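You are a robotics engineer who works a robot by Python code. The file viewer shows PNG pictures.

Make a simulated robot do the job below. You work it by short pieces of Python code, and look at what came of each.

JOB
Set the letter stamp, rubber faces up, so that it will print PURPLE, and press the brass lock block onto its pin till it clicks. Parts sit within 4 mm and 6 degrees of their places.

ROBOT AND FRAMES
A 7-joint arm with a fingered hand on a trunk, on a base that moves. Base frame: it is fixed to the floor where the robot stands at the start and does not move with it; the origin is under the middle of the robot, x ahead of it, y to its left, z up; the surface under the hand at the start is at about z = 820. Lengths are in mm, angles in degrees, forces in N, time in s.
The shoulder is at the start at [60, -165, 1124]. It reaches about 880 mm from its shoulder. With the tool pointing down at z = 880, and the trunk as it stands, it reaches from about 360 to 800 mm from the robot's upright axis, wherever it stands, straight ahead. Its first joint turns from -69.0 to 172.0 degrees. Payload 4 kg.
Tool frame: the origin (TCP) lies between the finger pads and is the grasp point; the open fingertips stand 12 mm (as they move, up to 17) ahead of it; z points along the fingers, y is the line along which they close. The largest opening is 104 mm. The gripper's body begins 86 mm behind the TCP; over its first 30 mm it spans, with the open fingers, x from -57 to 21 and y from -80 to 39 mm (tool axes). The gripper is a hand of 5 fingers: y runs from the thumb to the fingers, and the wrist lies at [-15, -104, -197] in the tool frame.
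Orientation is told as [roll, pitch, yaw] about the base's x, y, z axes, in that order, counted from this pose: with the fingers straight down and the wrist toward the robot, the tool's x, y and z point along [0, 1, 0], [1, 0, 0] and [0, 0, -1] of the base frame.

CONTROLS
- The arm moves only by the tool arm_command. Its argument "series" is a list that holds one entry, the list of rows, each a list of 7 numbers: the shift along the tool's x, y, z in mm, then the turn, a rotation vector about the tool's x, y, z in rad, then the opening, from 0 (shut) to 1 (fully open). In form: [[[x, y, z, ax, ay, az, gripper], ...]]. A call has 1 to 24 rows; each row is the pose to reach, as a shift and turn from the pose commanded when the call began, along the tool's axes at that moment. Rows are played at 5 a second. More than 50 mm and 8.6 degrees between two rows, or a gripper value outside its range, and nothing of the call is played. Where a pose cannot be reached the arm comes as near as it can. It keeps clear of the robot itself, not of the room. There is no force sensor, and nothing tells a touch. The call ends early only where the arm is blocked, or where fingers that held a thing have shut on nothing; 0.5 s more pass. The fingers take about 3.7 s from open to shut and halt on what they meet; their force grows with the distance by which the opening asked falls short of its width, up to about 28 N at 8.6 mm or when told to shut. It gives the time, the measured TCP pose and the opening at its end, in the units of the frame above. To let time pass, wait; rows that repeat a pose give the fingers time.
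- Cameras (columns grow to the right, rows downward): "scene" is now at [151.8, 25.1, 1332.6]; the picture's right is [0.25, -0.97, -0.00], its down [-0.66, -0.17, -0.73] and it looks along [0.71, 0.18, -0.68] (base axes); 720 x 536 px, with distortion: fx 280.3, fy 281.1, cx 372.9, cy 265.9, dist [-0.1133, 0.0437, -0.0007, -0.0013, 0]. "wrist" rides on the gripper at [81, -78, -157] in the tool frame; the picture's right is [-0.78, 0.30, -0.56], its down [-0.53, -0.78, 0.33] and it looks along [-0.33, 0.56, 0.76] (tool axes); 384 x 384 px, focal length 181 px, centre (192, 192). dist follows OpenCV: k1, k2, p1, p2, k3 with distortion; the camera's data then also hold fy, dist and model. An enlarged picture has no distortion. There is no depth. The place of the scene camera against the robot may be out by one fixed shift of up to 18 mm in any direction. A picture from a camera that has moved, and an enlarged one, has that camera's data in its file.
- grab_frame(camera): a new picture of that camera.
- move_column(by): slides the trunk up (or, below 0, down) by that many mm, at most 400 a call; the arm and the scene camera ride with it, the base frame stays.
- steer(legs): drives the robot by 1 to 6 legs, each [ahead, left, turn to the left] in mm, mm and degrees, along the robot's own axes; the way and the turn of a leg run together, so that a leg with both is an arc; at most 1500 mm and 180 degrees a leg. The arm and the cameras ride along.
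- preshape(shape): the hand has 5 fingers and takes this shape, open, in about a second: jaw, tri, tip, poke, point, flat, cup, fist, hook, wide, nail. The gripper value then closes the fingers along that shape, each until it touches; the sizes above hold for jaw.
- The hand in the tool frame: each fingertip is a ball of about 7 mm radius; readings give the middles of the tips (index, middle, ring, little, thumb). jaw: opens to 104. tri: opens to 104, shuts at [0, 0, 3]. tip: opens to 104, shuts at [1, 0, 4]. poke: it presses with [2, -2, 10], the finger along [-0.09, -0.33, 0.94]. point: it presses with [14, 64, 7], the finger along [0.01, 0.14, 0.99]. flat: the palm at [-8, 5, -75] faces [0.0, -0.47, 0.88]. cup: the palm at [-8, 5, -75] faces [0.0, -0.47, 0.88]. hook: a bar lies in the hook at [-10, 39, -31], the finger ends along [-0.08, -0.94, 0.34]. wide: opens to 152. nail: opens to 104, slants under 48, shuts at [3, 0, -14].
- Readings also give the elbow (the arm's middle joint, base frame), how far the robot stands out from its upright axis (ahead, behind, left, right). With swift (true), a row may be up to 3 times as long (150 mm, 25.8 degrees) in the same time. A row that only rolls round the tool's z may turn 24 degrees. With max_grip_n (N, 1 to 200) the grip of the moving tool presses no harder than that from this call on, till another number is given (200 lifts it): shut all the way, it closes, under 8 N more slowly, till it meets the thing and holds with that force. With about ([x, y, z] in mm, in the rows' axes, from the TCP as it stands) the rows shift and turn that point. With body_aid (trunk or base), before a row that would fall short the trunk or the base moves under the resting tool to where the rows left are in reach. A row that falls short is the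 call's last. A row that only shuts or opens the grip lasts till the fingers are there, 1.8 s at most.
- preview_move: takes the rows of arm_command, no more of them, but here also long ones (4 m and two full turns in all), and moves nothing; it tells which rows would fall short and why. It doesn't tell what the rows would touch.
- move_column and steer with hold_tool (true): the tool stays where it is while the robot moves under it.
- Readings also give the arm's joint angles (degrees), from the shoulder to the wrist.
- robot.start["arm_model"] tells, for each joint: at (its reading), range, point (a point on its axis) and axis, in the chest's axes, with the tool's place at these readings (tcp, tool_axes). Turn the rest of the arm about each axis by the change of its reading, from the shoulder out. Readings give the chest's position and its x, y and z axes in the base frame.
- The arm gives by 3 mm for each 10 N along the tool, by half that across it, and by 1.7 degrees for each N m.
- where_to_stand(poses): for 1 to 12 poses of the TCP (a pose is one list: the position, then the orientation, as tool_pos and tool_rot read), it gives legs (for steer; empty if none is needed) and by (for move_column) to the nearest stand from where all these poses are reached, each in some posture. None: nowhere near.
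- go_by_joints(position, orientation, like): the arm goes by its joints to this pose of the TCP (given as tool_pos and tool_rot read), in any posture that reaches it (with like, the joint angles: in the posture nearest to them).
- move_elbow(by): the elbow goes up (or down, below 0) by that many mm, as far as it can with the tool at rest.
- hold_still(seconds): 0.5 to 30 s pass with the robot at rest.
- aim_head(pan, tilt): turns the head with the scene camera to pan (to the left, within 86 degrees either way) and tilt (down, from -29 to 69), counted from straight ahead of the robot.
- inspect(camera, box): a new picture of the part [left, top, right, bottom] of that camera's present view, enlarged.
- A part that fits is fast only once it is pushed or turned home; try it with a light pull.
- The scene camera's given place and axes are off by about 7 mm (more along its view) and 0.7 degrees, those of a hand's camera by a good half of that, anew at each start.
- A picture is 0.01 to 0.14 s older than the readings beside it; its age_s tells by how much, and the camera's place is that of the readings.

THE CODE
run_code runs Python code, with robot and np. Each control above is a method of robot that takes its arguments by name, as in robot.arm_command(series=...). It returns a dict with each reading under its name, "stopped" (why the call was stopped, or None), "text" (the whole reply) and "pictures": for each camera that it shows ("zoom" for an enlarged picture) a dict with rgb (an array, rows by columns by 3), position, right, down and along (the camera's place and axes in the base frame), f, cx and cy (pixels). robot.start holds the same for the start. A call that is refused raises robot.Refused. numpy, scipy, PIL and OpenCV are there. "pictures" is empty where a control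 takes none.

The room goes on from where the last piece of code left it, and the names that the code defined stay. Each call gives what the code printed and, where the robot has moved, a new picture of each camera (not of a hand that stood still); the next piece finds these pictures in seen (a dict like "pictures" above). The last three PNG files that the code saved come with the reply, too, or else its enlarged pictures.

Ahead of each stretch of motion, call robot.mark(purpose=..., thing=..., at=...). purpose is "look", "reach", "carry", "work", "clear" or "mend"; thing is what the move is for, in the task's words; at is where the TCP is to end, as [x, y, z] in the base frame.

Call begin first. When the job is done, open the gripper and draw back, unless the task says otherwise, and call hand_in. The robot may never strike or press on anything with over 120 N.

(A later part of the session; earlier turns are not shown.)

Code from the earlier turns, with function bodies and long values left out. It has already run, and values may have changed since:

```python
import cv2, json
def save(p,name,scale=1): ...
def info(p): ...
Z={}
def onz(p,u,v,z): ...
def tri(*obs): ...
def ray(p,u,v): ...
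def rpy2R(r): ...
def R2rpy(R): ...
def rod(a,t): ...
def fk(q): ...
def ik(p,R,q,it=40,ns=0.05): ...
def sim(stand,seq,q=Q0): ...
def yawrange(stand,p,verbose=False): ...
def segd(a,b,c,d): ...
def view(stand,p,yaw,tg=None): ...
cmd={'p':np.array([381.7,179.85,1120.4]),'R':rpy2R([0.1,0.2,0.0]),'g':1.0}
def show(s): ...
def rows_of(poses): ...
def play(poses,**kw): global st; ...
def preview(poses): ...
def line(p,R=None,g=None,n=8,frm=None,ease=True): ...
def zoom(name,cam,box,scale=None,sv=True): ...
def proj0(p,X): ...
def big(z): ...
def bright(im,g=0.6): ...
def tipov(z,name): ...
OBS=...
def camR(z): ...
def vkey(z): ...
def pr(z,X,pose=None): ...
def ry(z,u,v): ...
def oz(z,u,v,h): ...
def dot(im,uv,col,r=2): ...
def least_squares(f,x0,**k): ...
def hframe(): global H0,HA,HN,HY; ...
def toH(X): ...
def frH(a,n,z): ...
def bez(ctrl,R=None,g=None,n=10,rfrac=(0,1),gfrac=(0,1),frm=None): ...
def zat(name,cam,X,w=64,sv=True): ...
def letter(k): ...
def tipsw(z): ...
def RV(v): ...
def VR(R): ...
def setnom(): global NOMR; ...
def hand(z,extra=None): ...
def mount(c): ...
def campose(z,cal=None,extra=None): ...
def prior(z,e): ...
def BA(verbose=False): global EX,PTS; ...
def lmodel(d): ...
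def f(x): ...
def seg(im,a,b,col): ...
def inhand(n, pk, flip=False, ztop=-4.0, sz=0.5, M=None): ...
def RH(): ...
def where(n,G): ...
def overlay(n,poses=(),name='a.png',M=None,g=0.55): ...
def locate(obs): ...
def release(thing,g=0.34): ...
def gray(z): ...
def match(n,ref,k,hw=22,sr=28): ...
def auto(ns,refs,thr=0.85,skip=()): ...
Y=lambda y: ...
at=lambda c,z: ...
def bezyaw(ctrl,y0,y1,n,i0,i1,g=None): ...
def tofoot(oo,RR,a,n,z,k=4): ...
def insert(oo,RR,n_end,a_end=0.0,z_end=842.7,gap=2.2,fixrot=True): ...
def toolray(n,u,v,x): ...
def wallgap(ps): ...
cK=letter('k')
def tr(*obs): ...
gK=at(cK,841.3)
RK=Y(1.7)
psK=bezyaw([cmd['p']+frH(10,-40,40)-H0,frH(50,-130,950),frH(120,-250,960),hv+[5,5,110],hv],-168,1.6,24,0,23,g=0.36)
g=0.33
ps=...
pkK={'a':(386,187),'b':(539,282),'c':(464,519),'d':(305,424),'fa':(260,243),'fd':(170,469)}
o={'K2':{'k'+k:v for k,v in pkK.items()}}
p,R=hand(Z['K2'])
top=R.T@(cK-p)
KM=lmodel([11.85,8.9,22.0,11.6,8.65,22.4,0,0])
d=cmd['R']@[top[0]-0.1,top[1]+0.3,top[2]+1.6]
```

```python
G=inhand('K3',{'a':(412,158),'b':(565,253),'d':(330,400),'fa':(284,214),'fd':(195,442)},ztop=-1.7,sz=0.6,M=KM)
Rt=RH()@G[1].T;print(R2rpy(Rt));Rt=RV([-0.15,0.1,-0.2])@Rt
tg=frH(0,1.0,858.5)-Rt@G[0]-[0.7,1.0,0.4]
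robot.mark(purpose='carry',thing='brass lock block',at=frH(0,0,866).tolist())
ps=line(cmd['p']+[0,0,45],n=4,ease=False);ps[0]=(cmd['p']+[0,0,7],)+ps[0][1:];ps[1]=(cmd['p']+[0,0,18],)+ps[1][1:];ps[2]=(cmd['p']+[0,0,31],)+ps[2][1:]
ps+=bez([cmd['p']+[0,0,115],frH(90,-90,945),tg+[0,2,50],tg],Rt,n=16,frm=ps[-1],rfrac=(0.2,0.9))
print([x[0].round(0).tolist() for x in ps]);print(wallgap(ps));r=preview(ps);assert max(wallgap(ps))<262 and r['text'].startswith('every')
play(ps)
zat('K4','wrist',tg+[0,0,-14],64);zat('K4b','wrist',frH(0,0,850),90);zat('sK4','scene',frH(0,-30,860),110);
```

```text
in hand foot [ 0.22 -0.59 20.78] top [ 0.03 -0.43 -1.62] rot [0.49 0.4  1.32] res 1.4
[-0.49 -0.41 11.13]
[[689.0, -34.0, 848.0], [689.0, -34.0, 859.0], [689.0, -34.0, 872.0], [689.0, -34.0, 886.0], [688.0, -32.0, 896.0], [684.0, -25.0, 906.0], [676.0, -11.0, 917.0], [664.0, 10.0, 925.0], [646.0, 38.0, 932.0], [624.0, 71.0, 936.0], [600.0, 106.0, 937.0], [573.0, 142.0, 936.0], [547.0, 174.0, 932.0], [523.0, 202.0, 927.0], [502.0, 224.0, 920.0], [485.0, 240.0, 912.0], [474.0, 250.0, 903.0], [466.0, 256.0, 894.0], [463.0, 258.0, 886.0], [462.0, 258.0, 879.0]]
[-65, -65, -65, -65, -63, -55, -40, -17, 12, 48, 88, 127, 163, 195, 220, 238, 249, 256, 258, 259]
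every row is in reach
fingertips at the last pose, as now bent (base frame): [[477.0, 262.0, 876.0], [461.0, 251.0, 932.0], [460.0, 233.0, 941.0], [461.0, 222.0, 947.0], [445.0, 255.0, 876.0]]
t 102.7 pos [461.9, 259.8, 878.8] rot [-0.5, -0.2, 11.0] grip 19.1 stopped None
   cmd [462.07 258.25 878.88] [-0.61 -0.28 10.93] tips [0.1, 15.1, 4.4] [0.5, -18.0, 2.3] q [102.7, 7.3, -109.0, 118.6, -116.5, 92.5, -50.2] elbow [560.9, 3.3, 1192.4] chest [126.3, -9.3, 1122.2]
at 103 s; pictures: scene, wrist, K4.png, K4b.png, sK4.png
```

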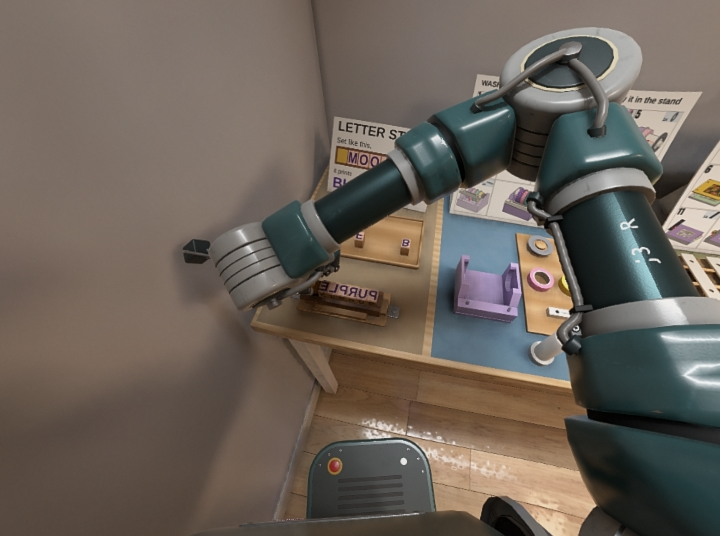

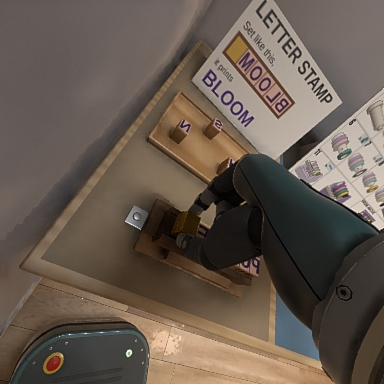

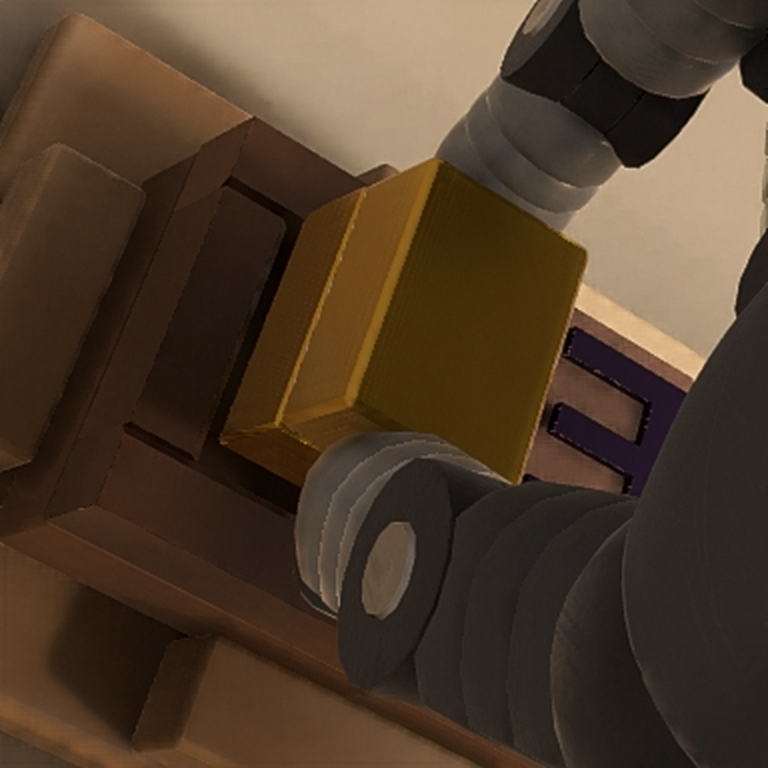

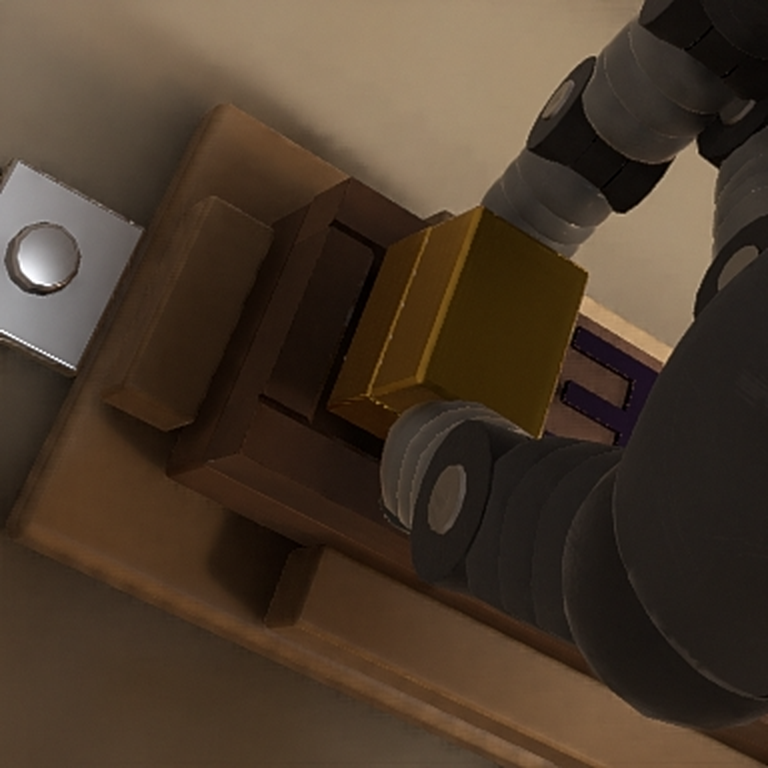

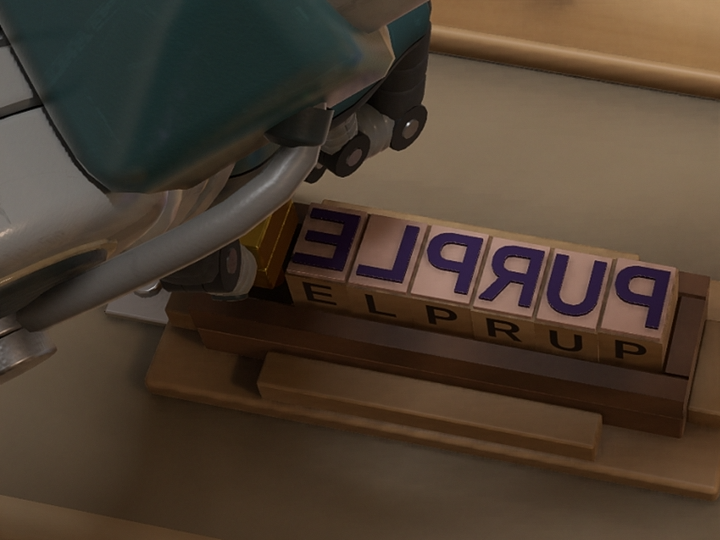

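```python
o={'K4':{'FL':(253,117),'iFL':(230,175),'iNL':(123,434),'NL':(93,506)}};locate(o);OBS.update(o)
G=inhand('K4',{'a':(436,158),'b':(588,253),'d':(354,400),'fa':(308,214),'fd':(219,442)},ztop=-1.7,sz=0.6,M=KM)
oo,RR=where('K4',G);overlay('K4',[(oo,RR)],M=KM)
auto(['sK4'],['sQ4'],skip=('hb','hc','ra','rd','ribL','pin','FL'),thr=0.93);overlay('sK4',[(oo,RR)],'b.png',M=KM)
print(pr(Z['K4b'],PTS['bL']),toH(PTS['fFL']),toH(PTS['pin']))
```

```text
locate [ 0.93 -0.26  0.13  0.04 -0.08  0.08] res 3.2
in hand foot [ 0.2  -0.56 20.86] top [ 0.   -0.4  -1.54] rot [0.52 0.42 1.34] res 1.2
hand [462.83 259.54 878.93] [-0.47 -0.28 11.08] -cmd [0.76 1.29 0.06] | foot(a,n,z) [  0.16   1.31 858.07] rot [ 0.04  0.14 -0.02]
sK4 {'NR': 0.94, 'rb': 0.98, 'rc': 0.99, 'ma': 0.98, 'mb': 0.96, 'mc': 0.93, 'md': 0.99}
locate [ 0.07  0.41  0.11  0.03 -0.01  0.  ] res 1.2
[[ 49.84 258.14]] [ 12.39   9.33 842.88] [  0.     0.   851.47]
at 103 s; pictures: a.png, b.png
```

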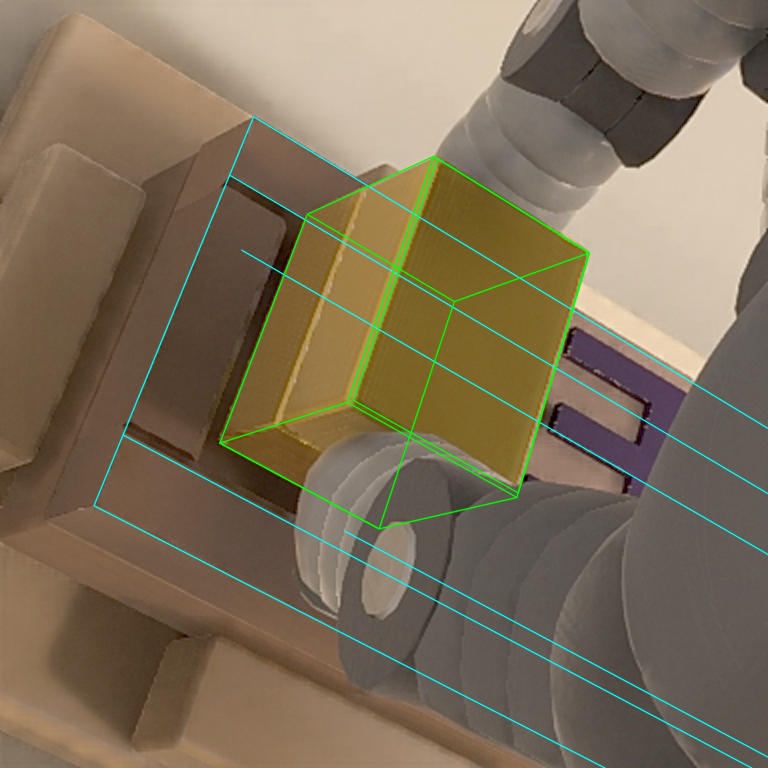

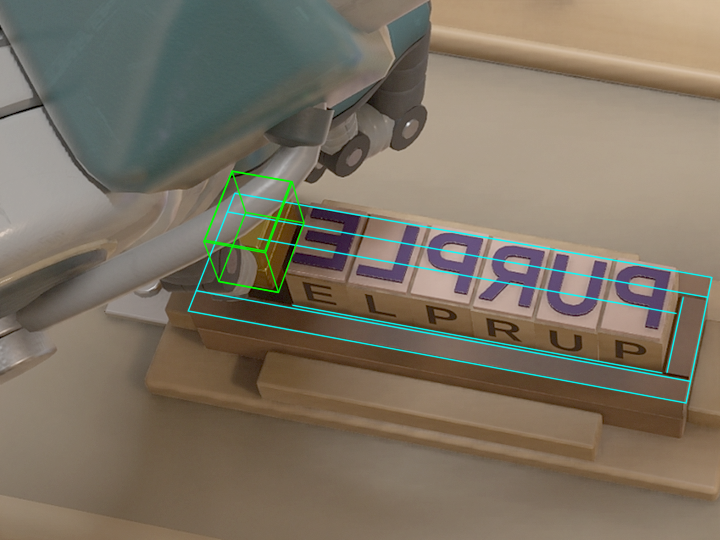

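```python
armK=cmd['p']-oo;R=cmd['R']
play([(frH(0.05,n,z)+armK,R,0) for n,z in [(0,856.5),(-0.3,854),(-0.3,851.5),(-0.3,849),(-0.3,847)]])
def lookK(n):
    zat(n,'wrist',cmd['p']+[0,0,-14],64);zat('s'+n,'scene',frH(0,-30,860),110,sv=False)
    o=auto([n],['K4'],thr=0.8);w=where(n,G);overlay(n,[w],M=KM)
    auto(['s'+n],['sQ4'],skip=('hb','hc','ra','rd','ribL','pin','FL'),thr=0.9);overlay('s'+n,[w],'b.png',M=KM);return w
oo,RR=lookK('K5')
```

```text
t 104.1 pos [462.6, 257.2, 868.9] rot [-0.5, -0.2, 11.0] grip 19.1 stopped None
   cmd [462.31 256.66 867.81] [-0.61 -0.28 10.93] tips [0.1, 15.1, 4.4] [0.5, -18.0, 2.3] q [101.7, 7.2, -110.2, 118.6, -118.0, 92.0, -49.5] elbow [561.3, 5.2, 1186.1] chest [126.3, -9.5, 1122.2]
K5 {'FL': 0.92, 'iFL': 0.94, 'iNL': 0.81}
locate [ 0.58  0.8  -0.4   0.08  0.04  0.19] res 3.5
hand [463.18 258.   868.5 ] [-0.41 -0.17 11.19] -cmd [0.87 1.34 0.69] | foot(a,n,z) [  0.12  -0.25 847.64] rot [0.11 0.25 0.08]
sK5 {'NR': 0.93, 'rb': 0.98, 'rc': 0.99, 'ma': 0.98, 'mb': 0.96, 'mc': 0.92, 'md': 0.99}
locate [ 0.1   0.34  0.05  0.03 -0.01 -0.01] res 1.2
at 104 s; pictures: scene, wrist, K5.png, a.png, b.png
```

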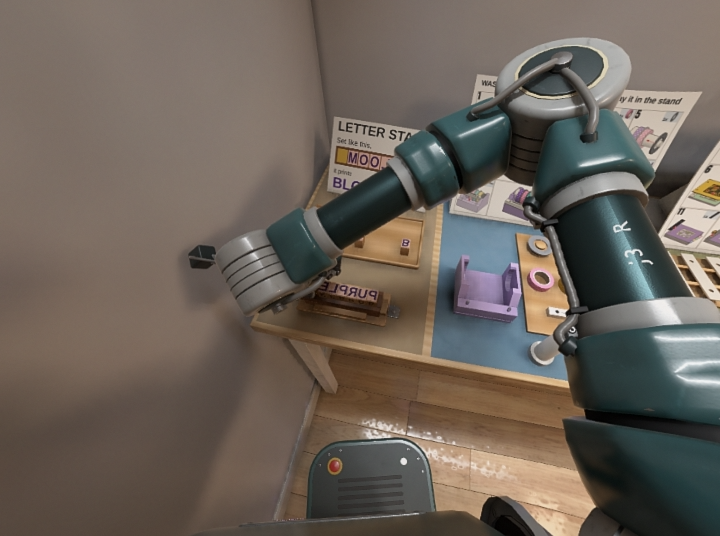

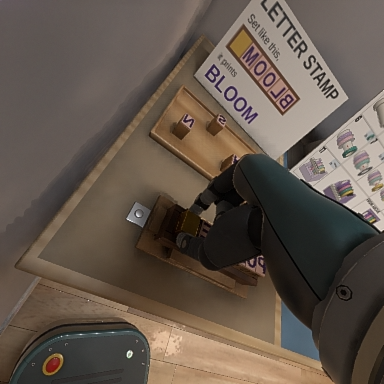

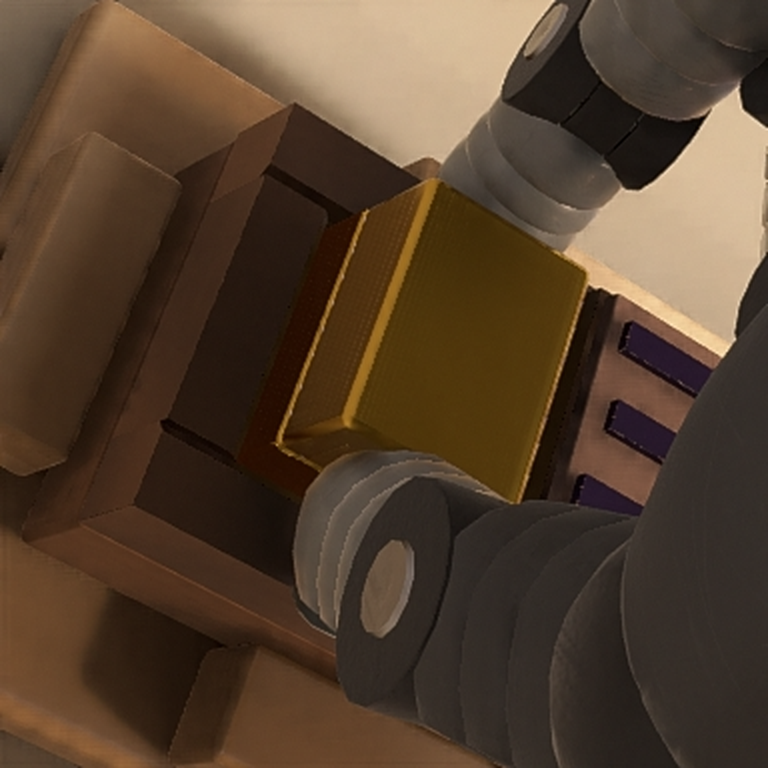

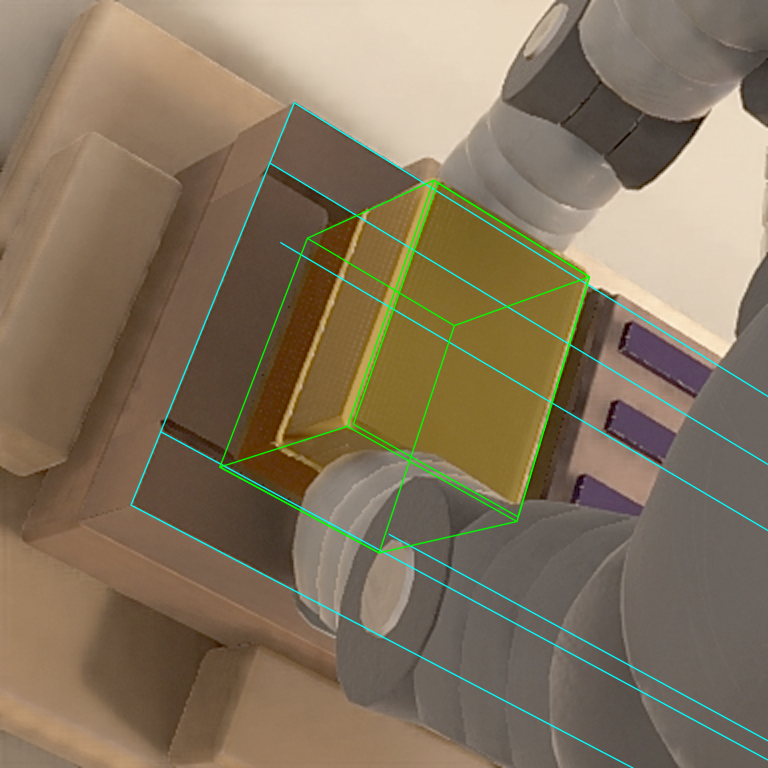

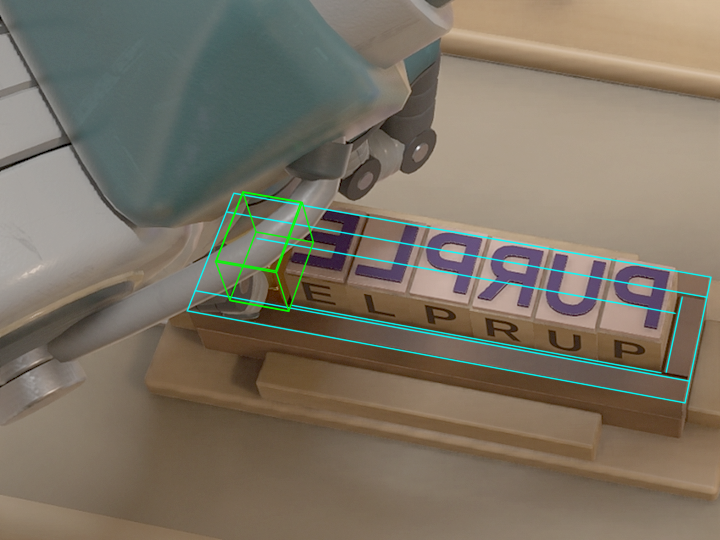

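```python
p,R=cmd['p'],cmd['R']
play([(p+[0,0,-1.6],R,0),(p+[0,0,-3.2],R,0),(p+[0,0,-4.6],R,0)])
oo,RR=lookK('K6')
```

```text
t 104.8 pos [463.4, 257.7, 864.7] rot [-0.5, -0.2, 11.0] grip 19.1 stopped None
   cmd [462.31 256.66 863.21] [-0.61 -0.28 10.93] tips [0.1, 15.1, 4.4] [0.5, -18.0, 2.3] q [101.3, 7.0, -110.6, 118.4, -118.5, 91.9, -49.3] elbow [562.2, 5.1, 1182.8] chest [126.2, -9.7, 1122.3]
K6 {'FL': 0.92, 'iFL': 0.93}
locate [-0.4   0.42  0.17  0.2  -0.04  0.08] res 1.6
hand [463.   258.12 864.87] [-0.31 -0.28 11.08] -cmd [0.69 1.46 1.66] | foot(a,n,z) [  0.01  -0.06 844.01] rot [ 0.2   0.14 -0.03]
sK6 {'NR': 0.93, 'rb': 0.98, 'rc': 0.99, 'ma': 0.97, 'mb': 0.96, 'mc': 0.92, 'md': 0.99}
locate [ 0.23  0.2  -0.08  0.01 -0.01 -0.01] res 1.3
at 105 s; pictures: scene, wrist, K6.png, a.png, b.png
```

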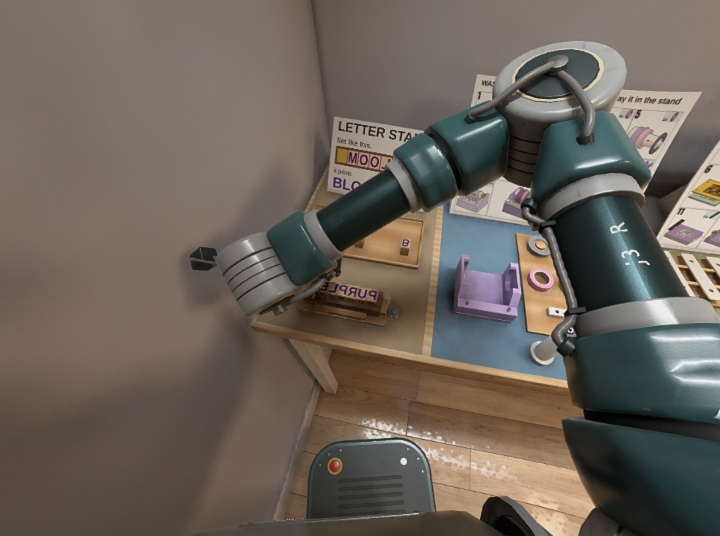

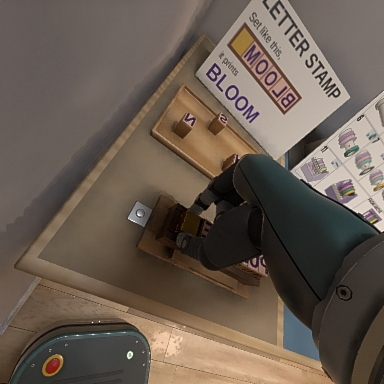

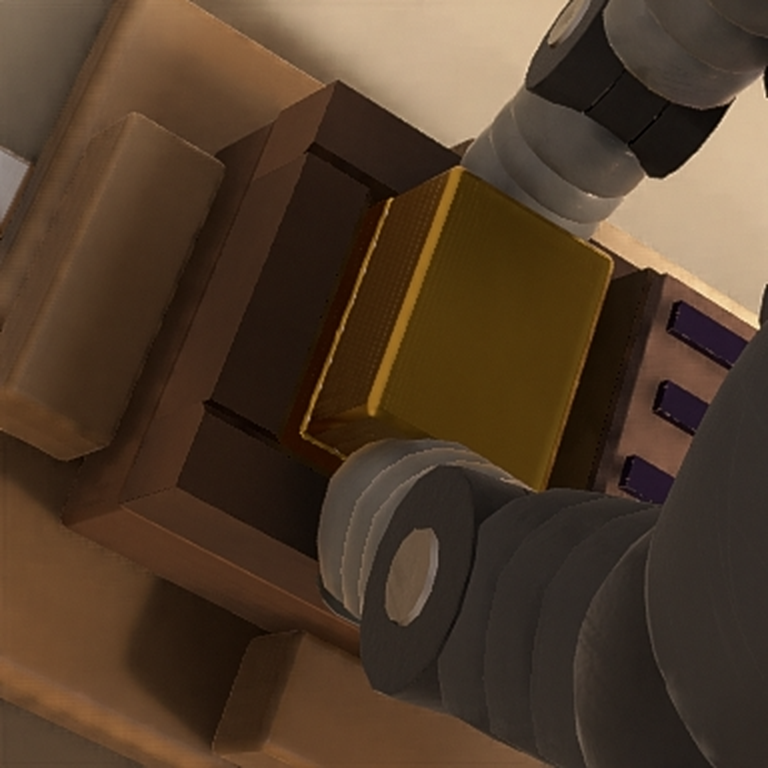

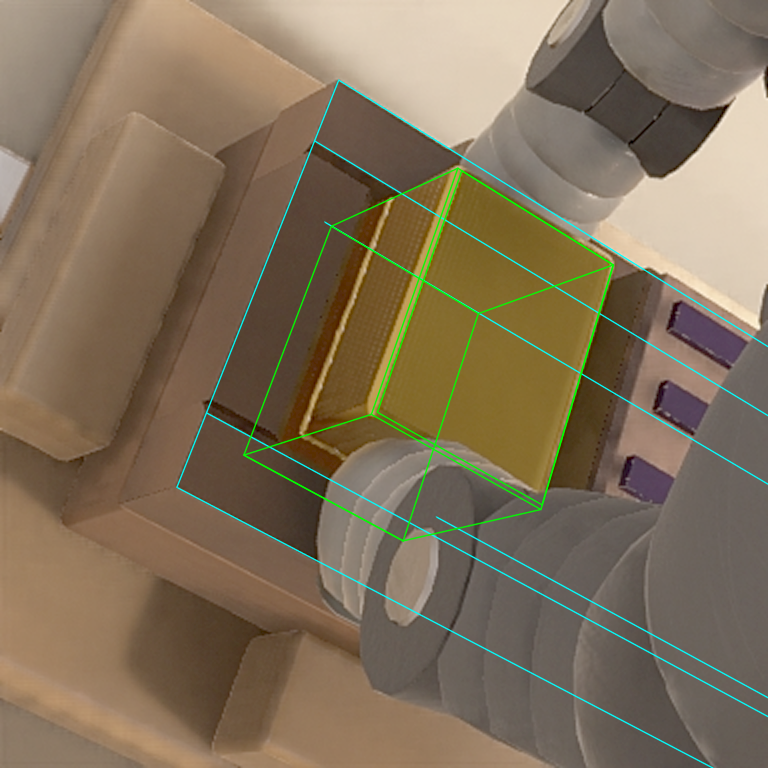

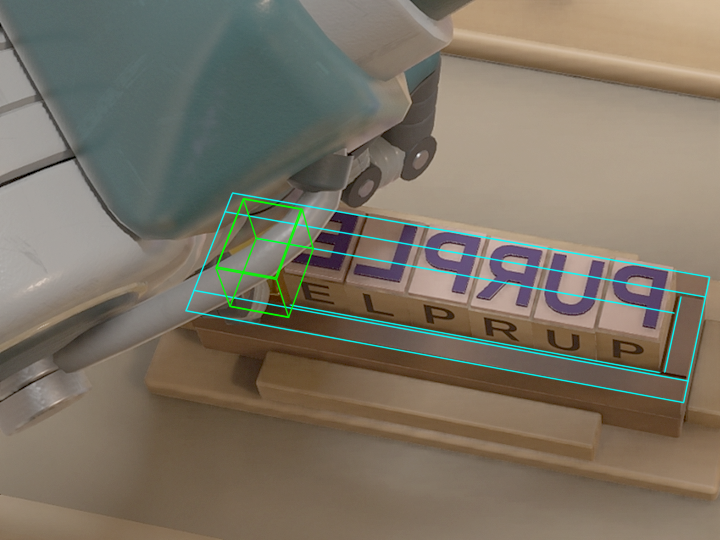

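```python
robot.mark(purpose='work',thing='brass lock block',at=frH(0,0,875).tolist())
p,R=cmd['p'],cmd['R'];g=0.30
play([(p,R,g),(p+[0,0,6],R,g),(p+[0,0,14],R,g),(p+[0,0,19.5],R,0.28),(p+[0,0,19.5],R,0.0)],max_grip_n=15)
zat('K7','wrist',frH(0,0,862),64);zat('sK7','scene',frH(0,-30,860),110);
```

```text
t 108.2 pos [463.4, 256.7, 882.6] rot [-0.5, -0.2, 11.0] grip 0.1 stopped None
   cmd [462.31 256.66 882.71] [-0.61 -0.28 10.93] tips [2.0, 4.6, 3.7] [0.1, -6.5, 3.0] q [103.0, 7.7, -108.7, 118.9, -116.2, 92.6, -50.4] elbow [561.4, -1.4, 1193.6] chest [126.2, -9.5, 1122.2]
at 108 s; pictures: scene, wrist, K7.png, sK7.png
```

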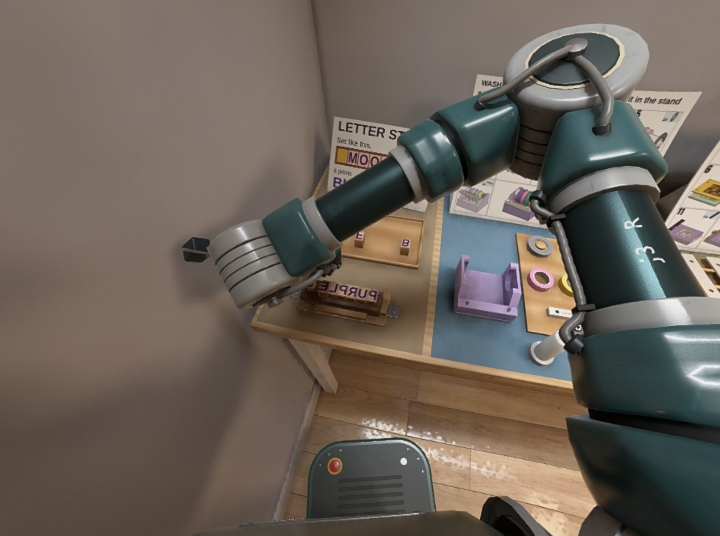

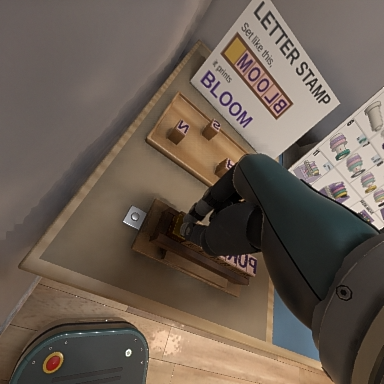

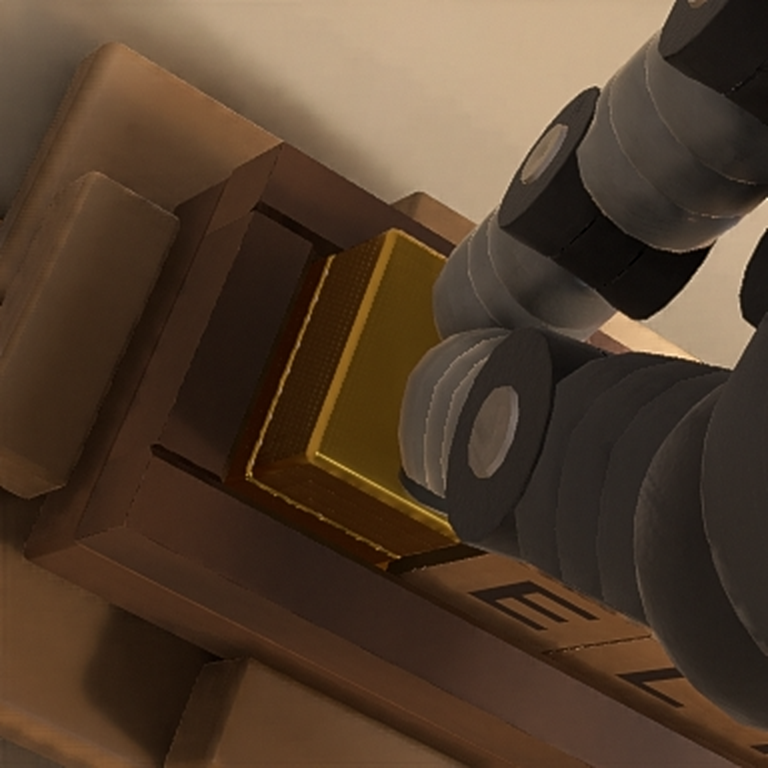

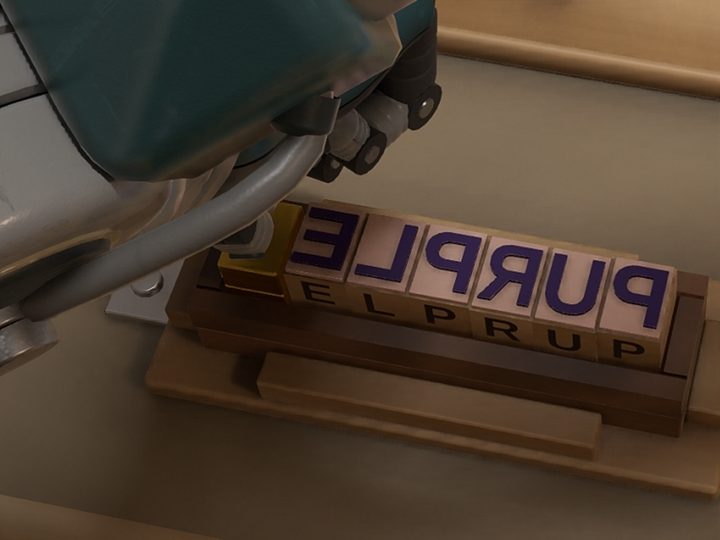

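```python
o={'K7':{'FL':(283,143),'iFL':(259,199),'iNL':(156,454),'NL':(126,524)}};locate(o);OBS.update(o)
SK=('hb','hc','ra','rd','ribL','pin','FL')
auto(['sK7'],['sQ4'],skip=SK,thr=0.9)
X,e=tr(('K7',313,455),('sK7',221,262));print(toH(X),e)
def ona(n,u,v,a):
    o,d=ry(Z[n],u,v);return toH(o+d*(a-(o-H0)@HA)/(d@HA))
print(ona('sK7',276,274,-11.6),ona('sK7',255,293,-11.8),ona('K7',313,455,-11.6),ona('K7',247,477,-11.8))
print(toH(hand(Z['K7'])[0]))
p,R=cmd['p'].copy(),cmd['R']
play([(at(p,z),R,0) for z in (879,876.5,874.5,872.5,871)])
zat('K8','wrist',frH(0,0,862),64);zat('sK8','scene',frH(0,-30,860),110);
```

```text
locate [-0.58  1.38  0.08  0.16  0.    0.07] res 3.0
sK7 {'NR': 0.95, 'rb': 0.98, 'rc': 0.99, 'ma': 0.98, 'mb': 0.96, 'mc': 0.94, 'md': 0.99}
locate [ 0.14  0.23  0.01  0.02 -0.01 -0.01] res 1.3
[-10.66   7.93 866.44] [0.63, 0.63]
[-11.6   -9.17 868.39] [-11.8   -0.64 854.93] [-11.6    8.46 867.17] [-11.8    8.56 854.87]
[  0.29  -0.16 882.68]
t 109.7 pos [461.4, 258.0, 876.4] rot [0.1, -0.2, 11.2] grip 0.1 stopped None
   cmd [462.31 256.66 871.  ] [-0.61 -0.28 10.93] tips [2.3, 2.5, 3.4] [-0.5, -5.6, 1.8] q [102.3, 7.5, -109.3, 118.7, -117.2, 92.1, -50.1] elbow [561.1, 1.9, 1187.6] chest [125.2, -9.8, 1123.8]
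at 110 s; pictures: scene, wrist, K8.png, sK8.png
```

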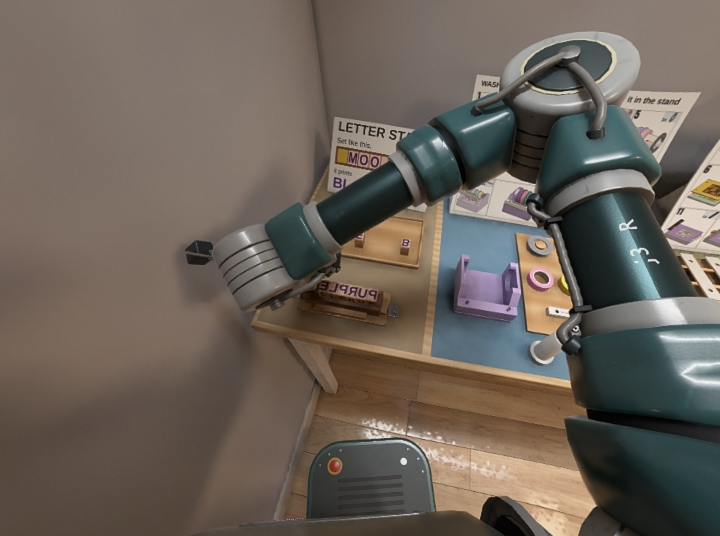

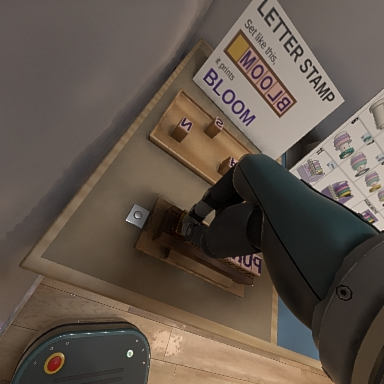

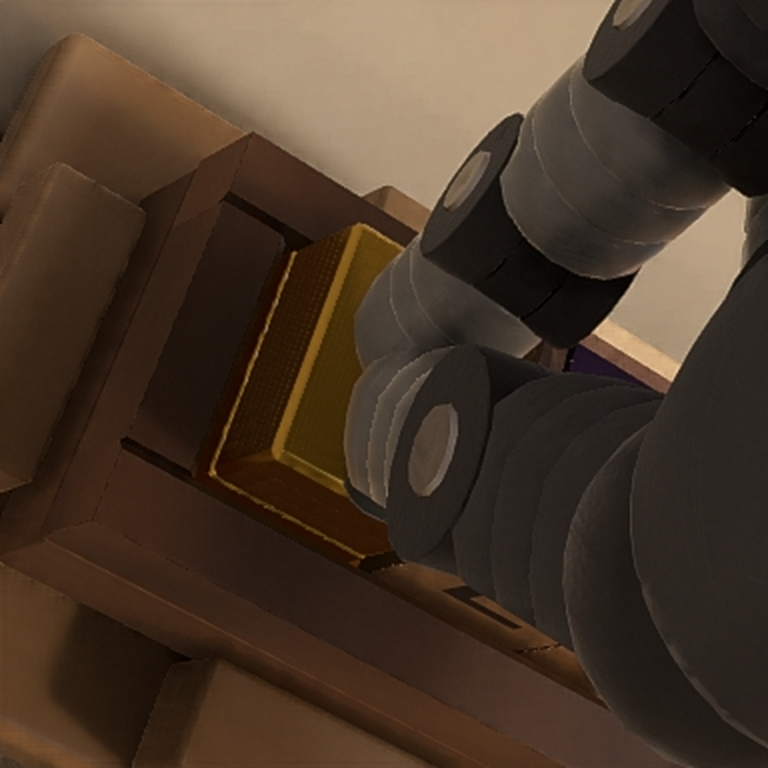

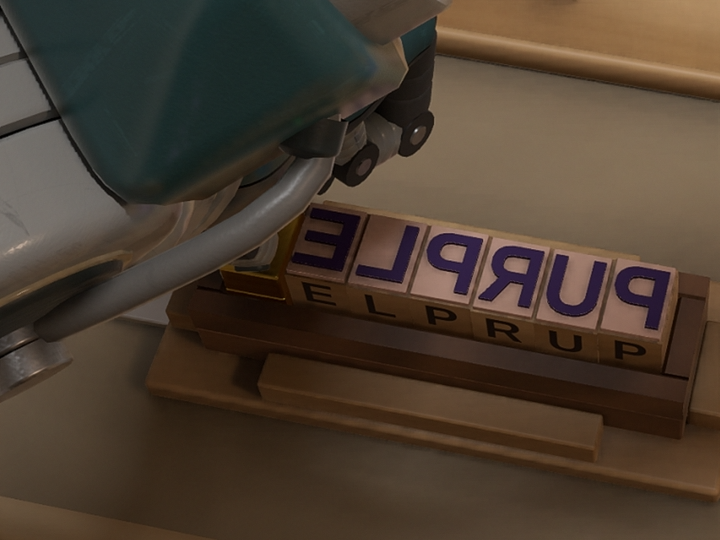

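```python
o={'K8':{'FL':(252,132),'iFL':(228,191),'iNL':(123,448),'NL':(93,520)}};locate(o)
auto(['sK8'],['sQ4'],skip=SK,thr=0.9)
print('now',ona('sK8',255,295.5,-11.8),ona('K8',276,456,-11.6),ona('K8',211,474,-11.8),ona('K8',358,224,11.6),'before',ona('K7',393,229,11.6))
o_,d_=ry(Z['K2'],229,448);B=(PTS['kfd']+PTS['kd'])/2;t=((B-o_)[:2]@d_[:2])/(d_[:2]@d_[:2]);print('seam above foot',(o_+t*d_)[2]-PTS['kfd'][2])
a=cv2.resize(bright(Z['sK7']['rgb'][200:340,170:330]),None,fx=4,fy=4,interpolation=cv2.INTER_CUBIC);b=cv2.resize(bright(Z['sK8']['rgb'][200:340,170:330]),None,fx=4,fy=4,interpolation=cv2.INTER_CUBIC);save(np.hstack([a,b]),'a.png')
```

```text
locate [ 0.53  0.34 -0.38 -0.11 -0.04 -0.04] res 2.2
sK8 {'NR': 0.95, 'rb': 0.98, 'rc': 0.99, 'ma': 0.98, 'mb': 0.96, 'mc': 0.93, 'md': 0.99}
locate [ 0.24  0.23 -0.02  0.01 -0.01 -0.01] res 1.3
now [-11.8   -0.25 854.03] [-11.6    7.99 864.61] [-11.8    8.62 853.79] [ 11.6    8.38 864.75] before [ 11.6    8.53 866.28]
seam above foot 10.279872163182745
at 110 s; pictures: a.png
```

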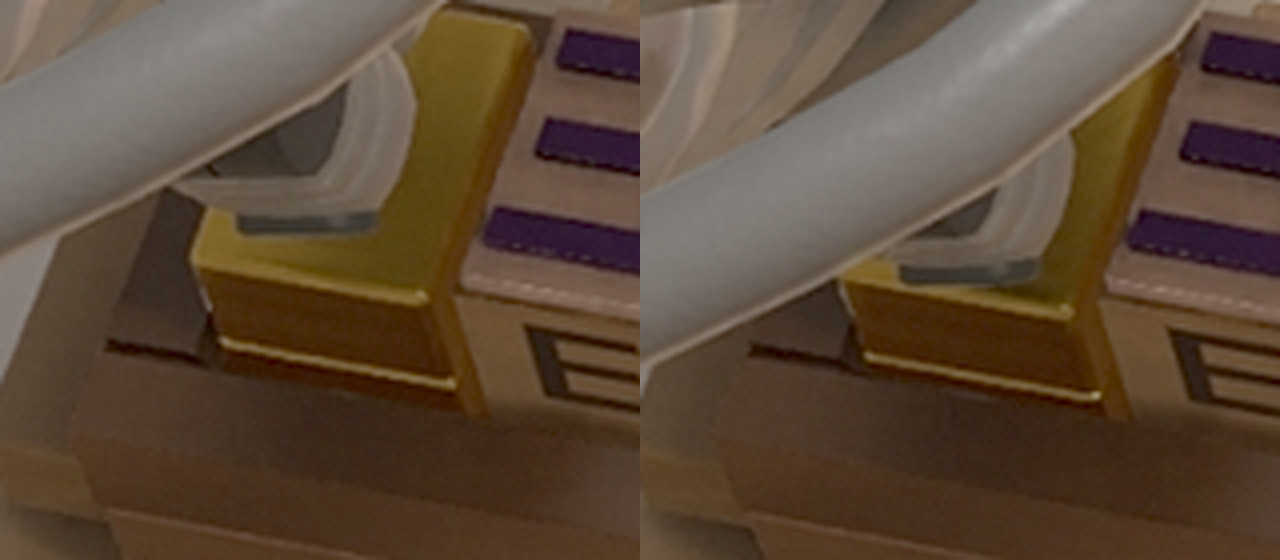

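```python
p,R=cmd['p'].copy(),cmd['R']
play([(at(p,z),R,0) for z in (869.3,867.8)])
zat('K9','wrist',frH(0,0,862),64);zat('sK9','scene',frH(0,-30,860),110,sv=False)
play([(at(p,z),R,0) for z in (873,878,881.5)])
zat('K10','wrist',frH(0,0,862),64);zat('sK10','scene',frH(0,-30,860),110,sv=False)
def crops(ns,name='a.png'):
    out=[]
    for n in ns:
        auto([n],['sQ4'],skip=SK,thr=0.9);u,v=pr(Z[n],frH(-12,0,854))[0]
        M=np.array([[0.25,0,u-55],[0,0.25,v-95]]);out.append(cv2.warpAffine(bright(Z[n]['rgb']),M,(440,540),flags=cv2.INTER_CUBIC|cv2.WARP_INVERSE_MAP))
    save(np.hstack(out),name)
crops(['sK7','sK8','sK9','sK10'])
```

```text
t 110.2 pos [461.2, 258.2, 876.3] rot [0.2, -0.3, 11.2] grip 0.1 stopped None
   cmd [462.31 256.66 867.8 ] [-0.61 -0.28 10.93] tips [2.3, 2.5, 3.4] [-0.5, -5.6, 1.8] q [102.2, 7.5, -109.3, 118.6, -117.3, 92.0, -50.0] elbow [560.9, 2.2, 1189.1] chest [124.1, -10.9, 1123.0]
t 111.3 pos [462.6, 257.6, 882.1] rot [-0.4, -0.3, 11.2] grip 0.1 stopped None
   cmd [462.31 256.66 881.5 ] [-0.61 -0.28 10.93] tips [2.3, 2.5, 3.4] [-0.5, -5.6, 1.8] q [103.0, 7.7, -108.7, 119.0, -116.3, 92.6, -50.4] elbow [561.8, 2.4, 1193.9] chest [125.6, -9.1, 1122.5]
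sK7 {'NR': 0.95, 'rb': 0.98, 'rc': 0.99, 'ma': 0.97, 'mb': 0.96, 'mc': 0.94, 'md': 0.99}
locate [ 0.16  0.24 -0.01  0.02 -0.01 -0.01] res 1.3
sK8 {'NR': 0.94, 'rb': 0.98, 'rc': 0.99, 'ma': 0.97, 'mb': 0.96, 'mc': 0.94, 'md': 0.99}
locate [ 0.22  0.22 -0.04  0.01 -0.01 -0.01] res 1.4
sK9 {'NR': 0.95, 'rb': 0.97, 'rc': 0.99, 'ma': 0.97, 'mb': 0.96, 'mc': 0.94, 'md': 0.99}
locate [ 0.25  0.27 -0.03  0.02 -0.02 -0.01] res 1.4
sK10 {'NR': 0.95, 'rb': 0.98, 'rc': 0.99, 'ma': 0.98, 'mb': 0.96, 'mc': 0.94, 'md': 0.99}
locate [ 0.1   0.21 -0.06  0.01 -0.   -0.  ] res 1.2
at 111 s; pictures: scene, wrist, K9.png, K10.png, a.png
```

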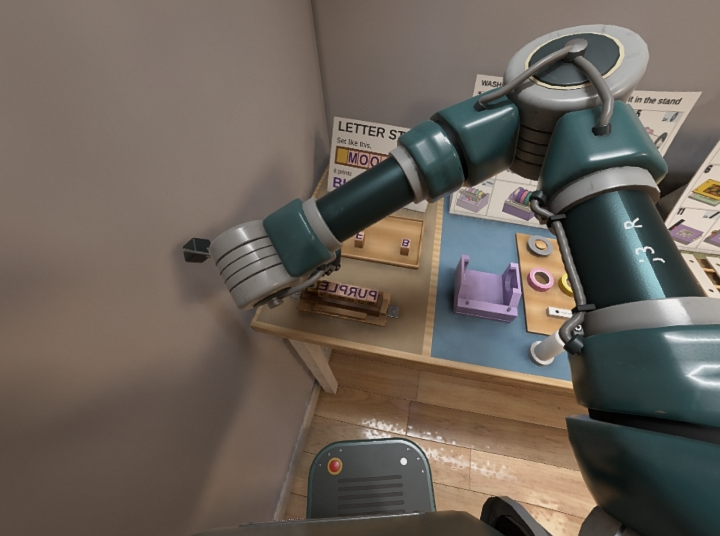

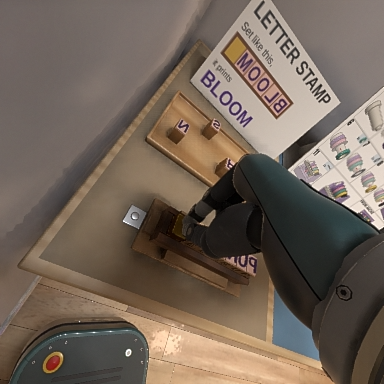

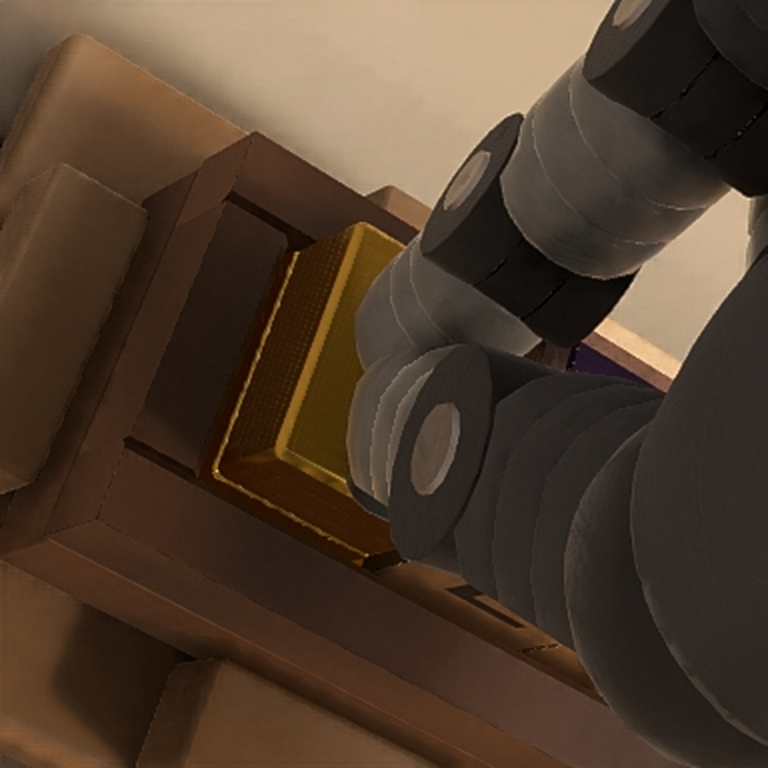

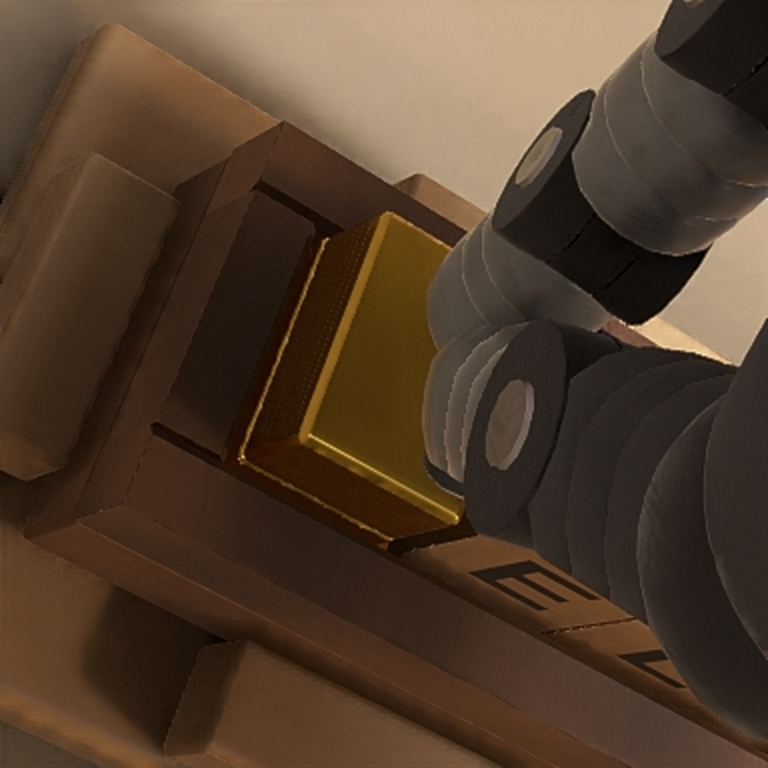

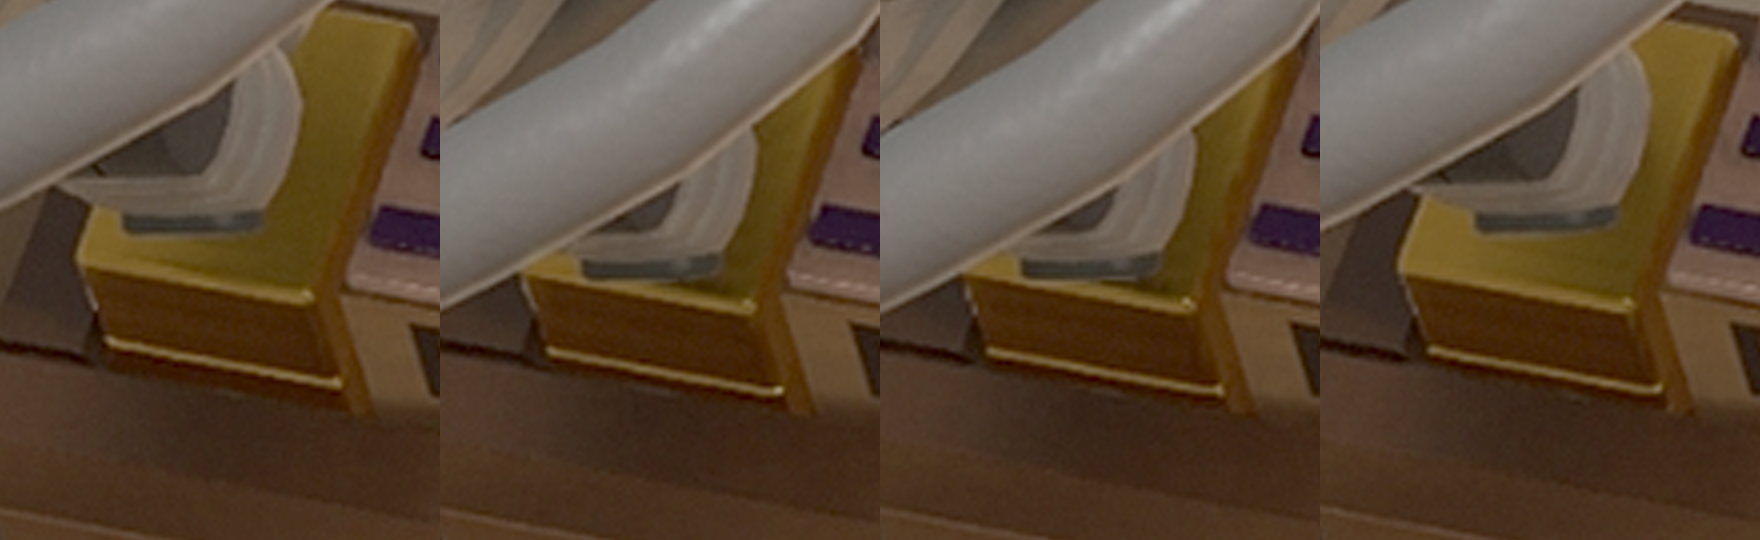

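```python
o={'K10':{'FL':(283,121),'iFL':(260,179),'iNL':(155,434),'NL':(126,504)}};locate(o)
zoom('sK10z','scene',[290,268,340,306]);overlay('sK10z',[(frH(0,0,843.0),RH())],'a.png',M=KM);overlay('K10',[(frH(0,0,843.0),RH())],'b.png',M=KM)
u,v=pr(Z['sK10'],frH(-12,0,854))[0];cv=lambda x,y:(u-55+(x-1320)/4,v-95+y/4)
for w,s_ in (((309,438),cv(1402,262)),((456,521),cv(1631,303)),((241,461),cv(1432,350)),((388,541),cv(1660,388))):
    X,e=tr(('K10',*w),('sK10',*s_));print(toH(X),e)
print([toH(PTS[k])[2].round(2) for k in('ma','mb','mc','md','rb','rc','fFL','fFR','FL')])
```

```text
locate [ 0.01 -0.19 -0.29  0.06  0.08 -0.1 ] res 3.2
[-11.39   8.26 866.29] [0.32, 0.32]
[-11.22  -8.38 865.65] [0.5, 0.5]
[-11.61   8.46 853.88] [0.43, 0.43]
[-11.45  -8.49 853.66] [0.65, 0.65]
[np.float64(869.98), np.float64(870.82), np.float64(871.11), np.float64(871.45), np.float64(871.24), np.float64(871.37), np.float64(842.88), np.float64(843.69), np.float64(853.58)]
at 111 s; pictures: sK10z.png, a.png, b.png
```

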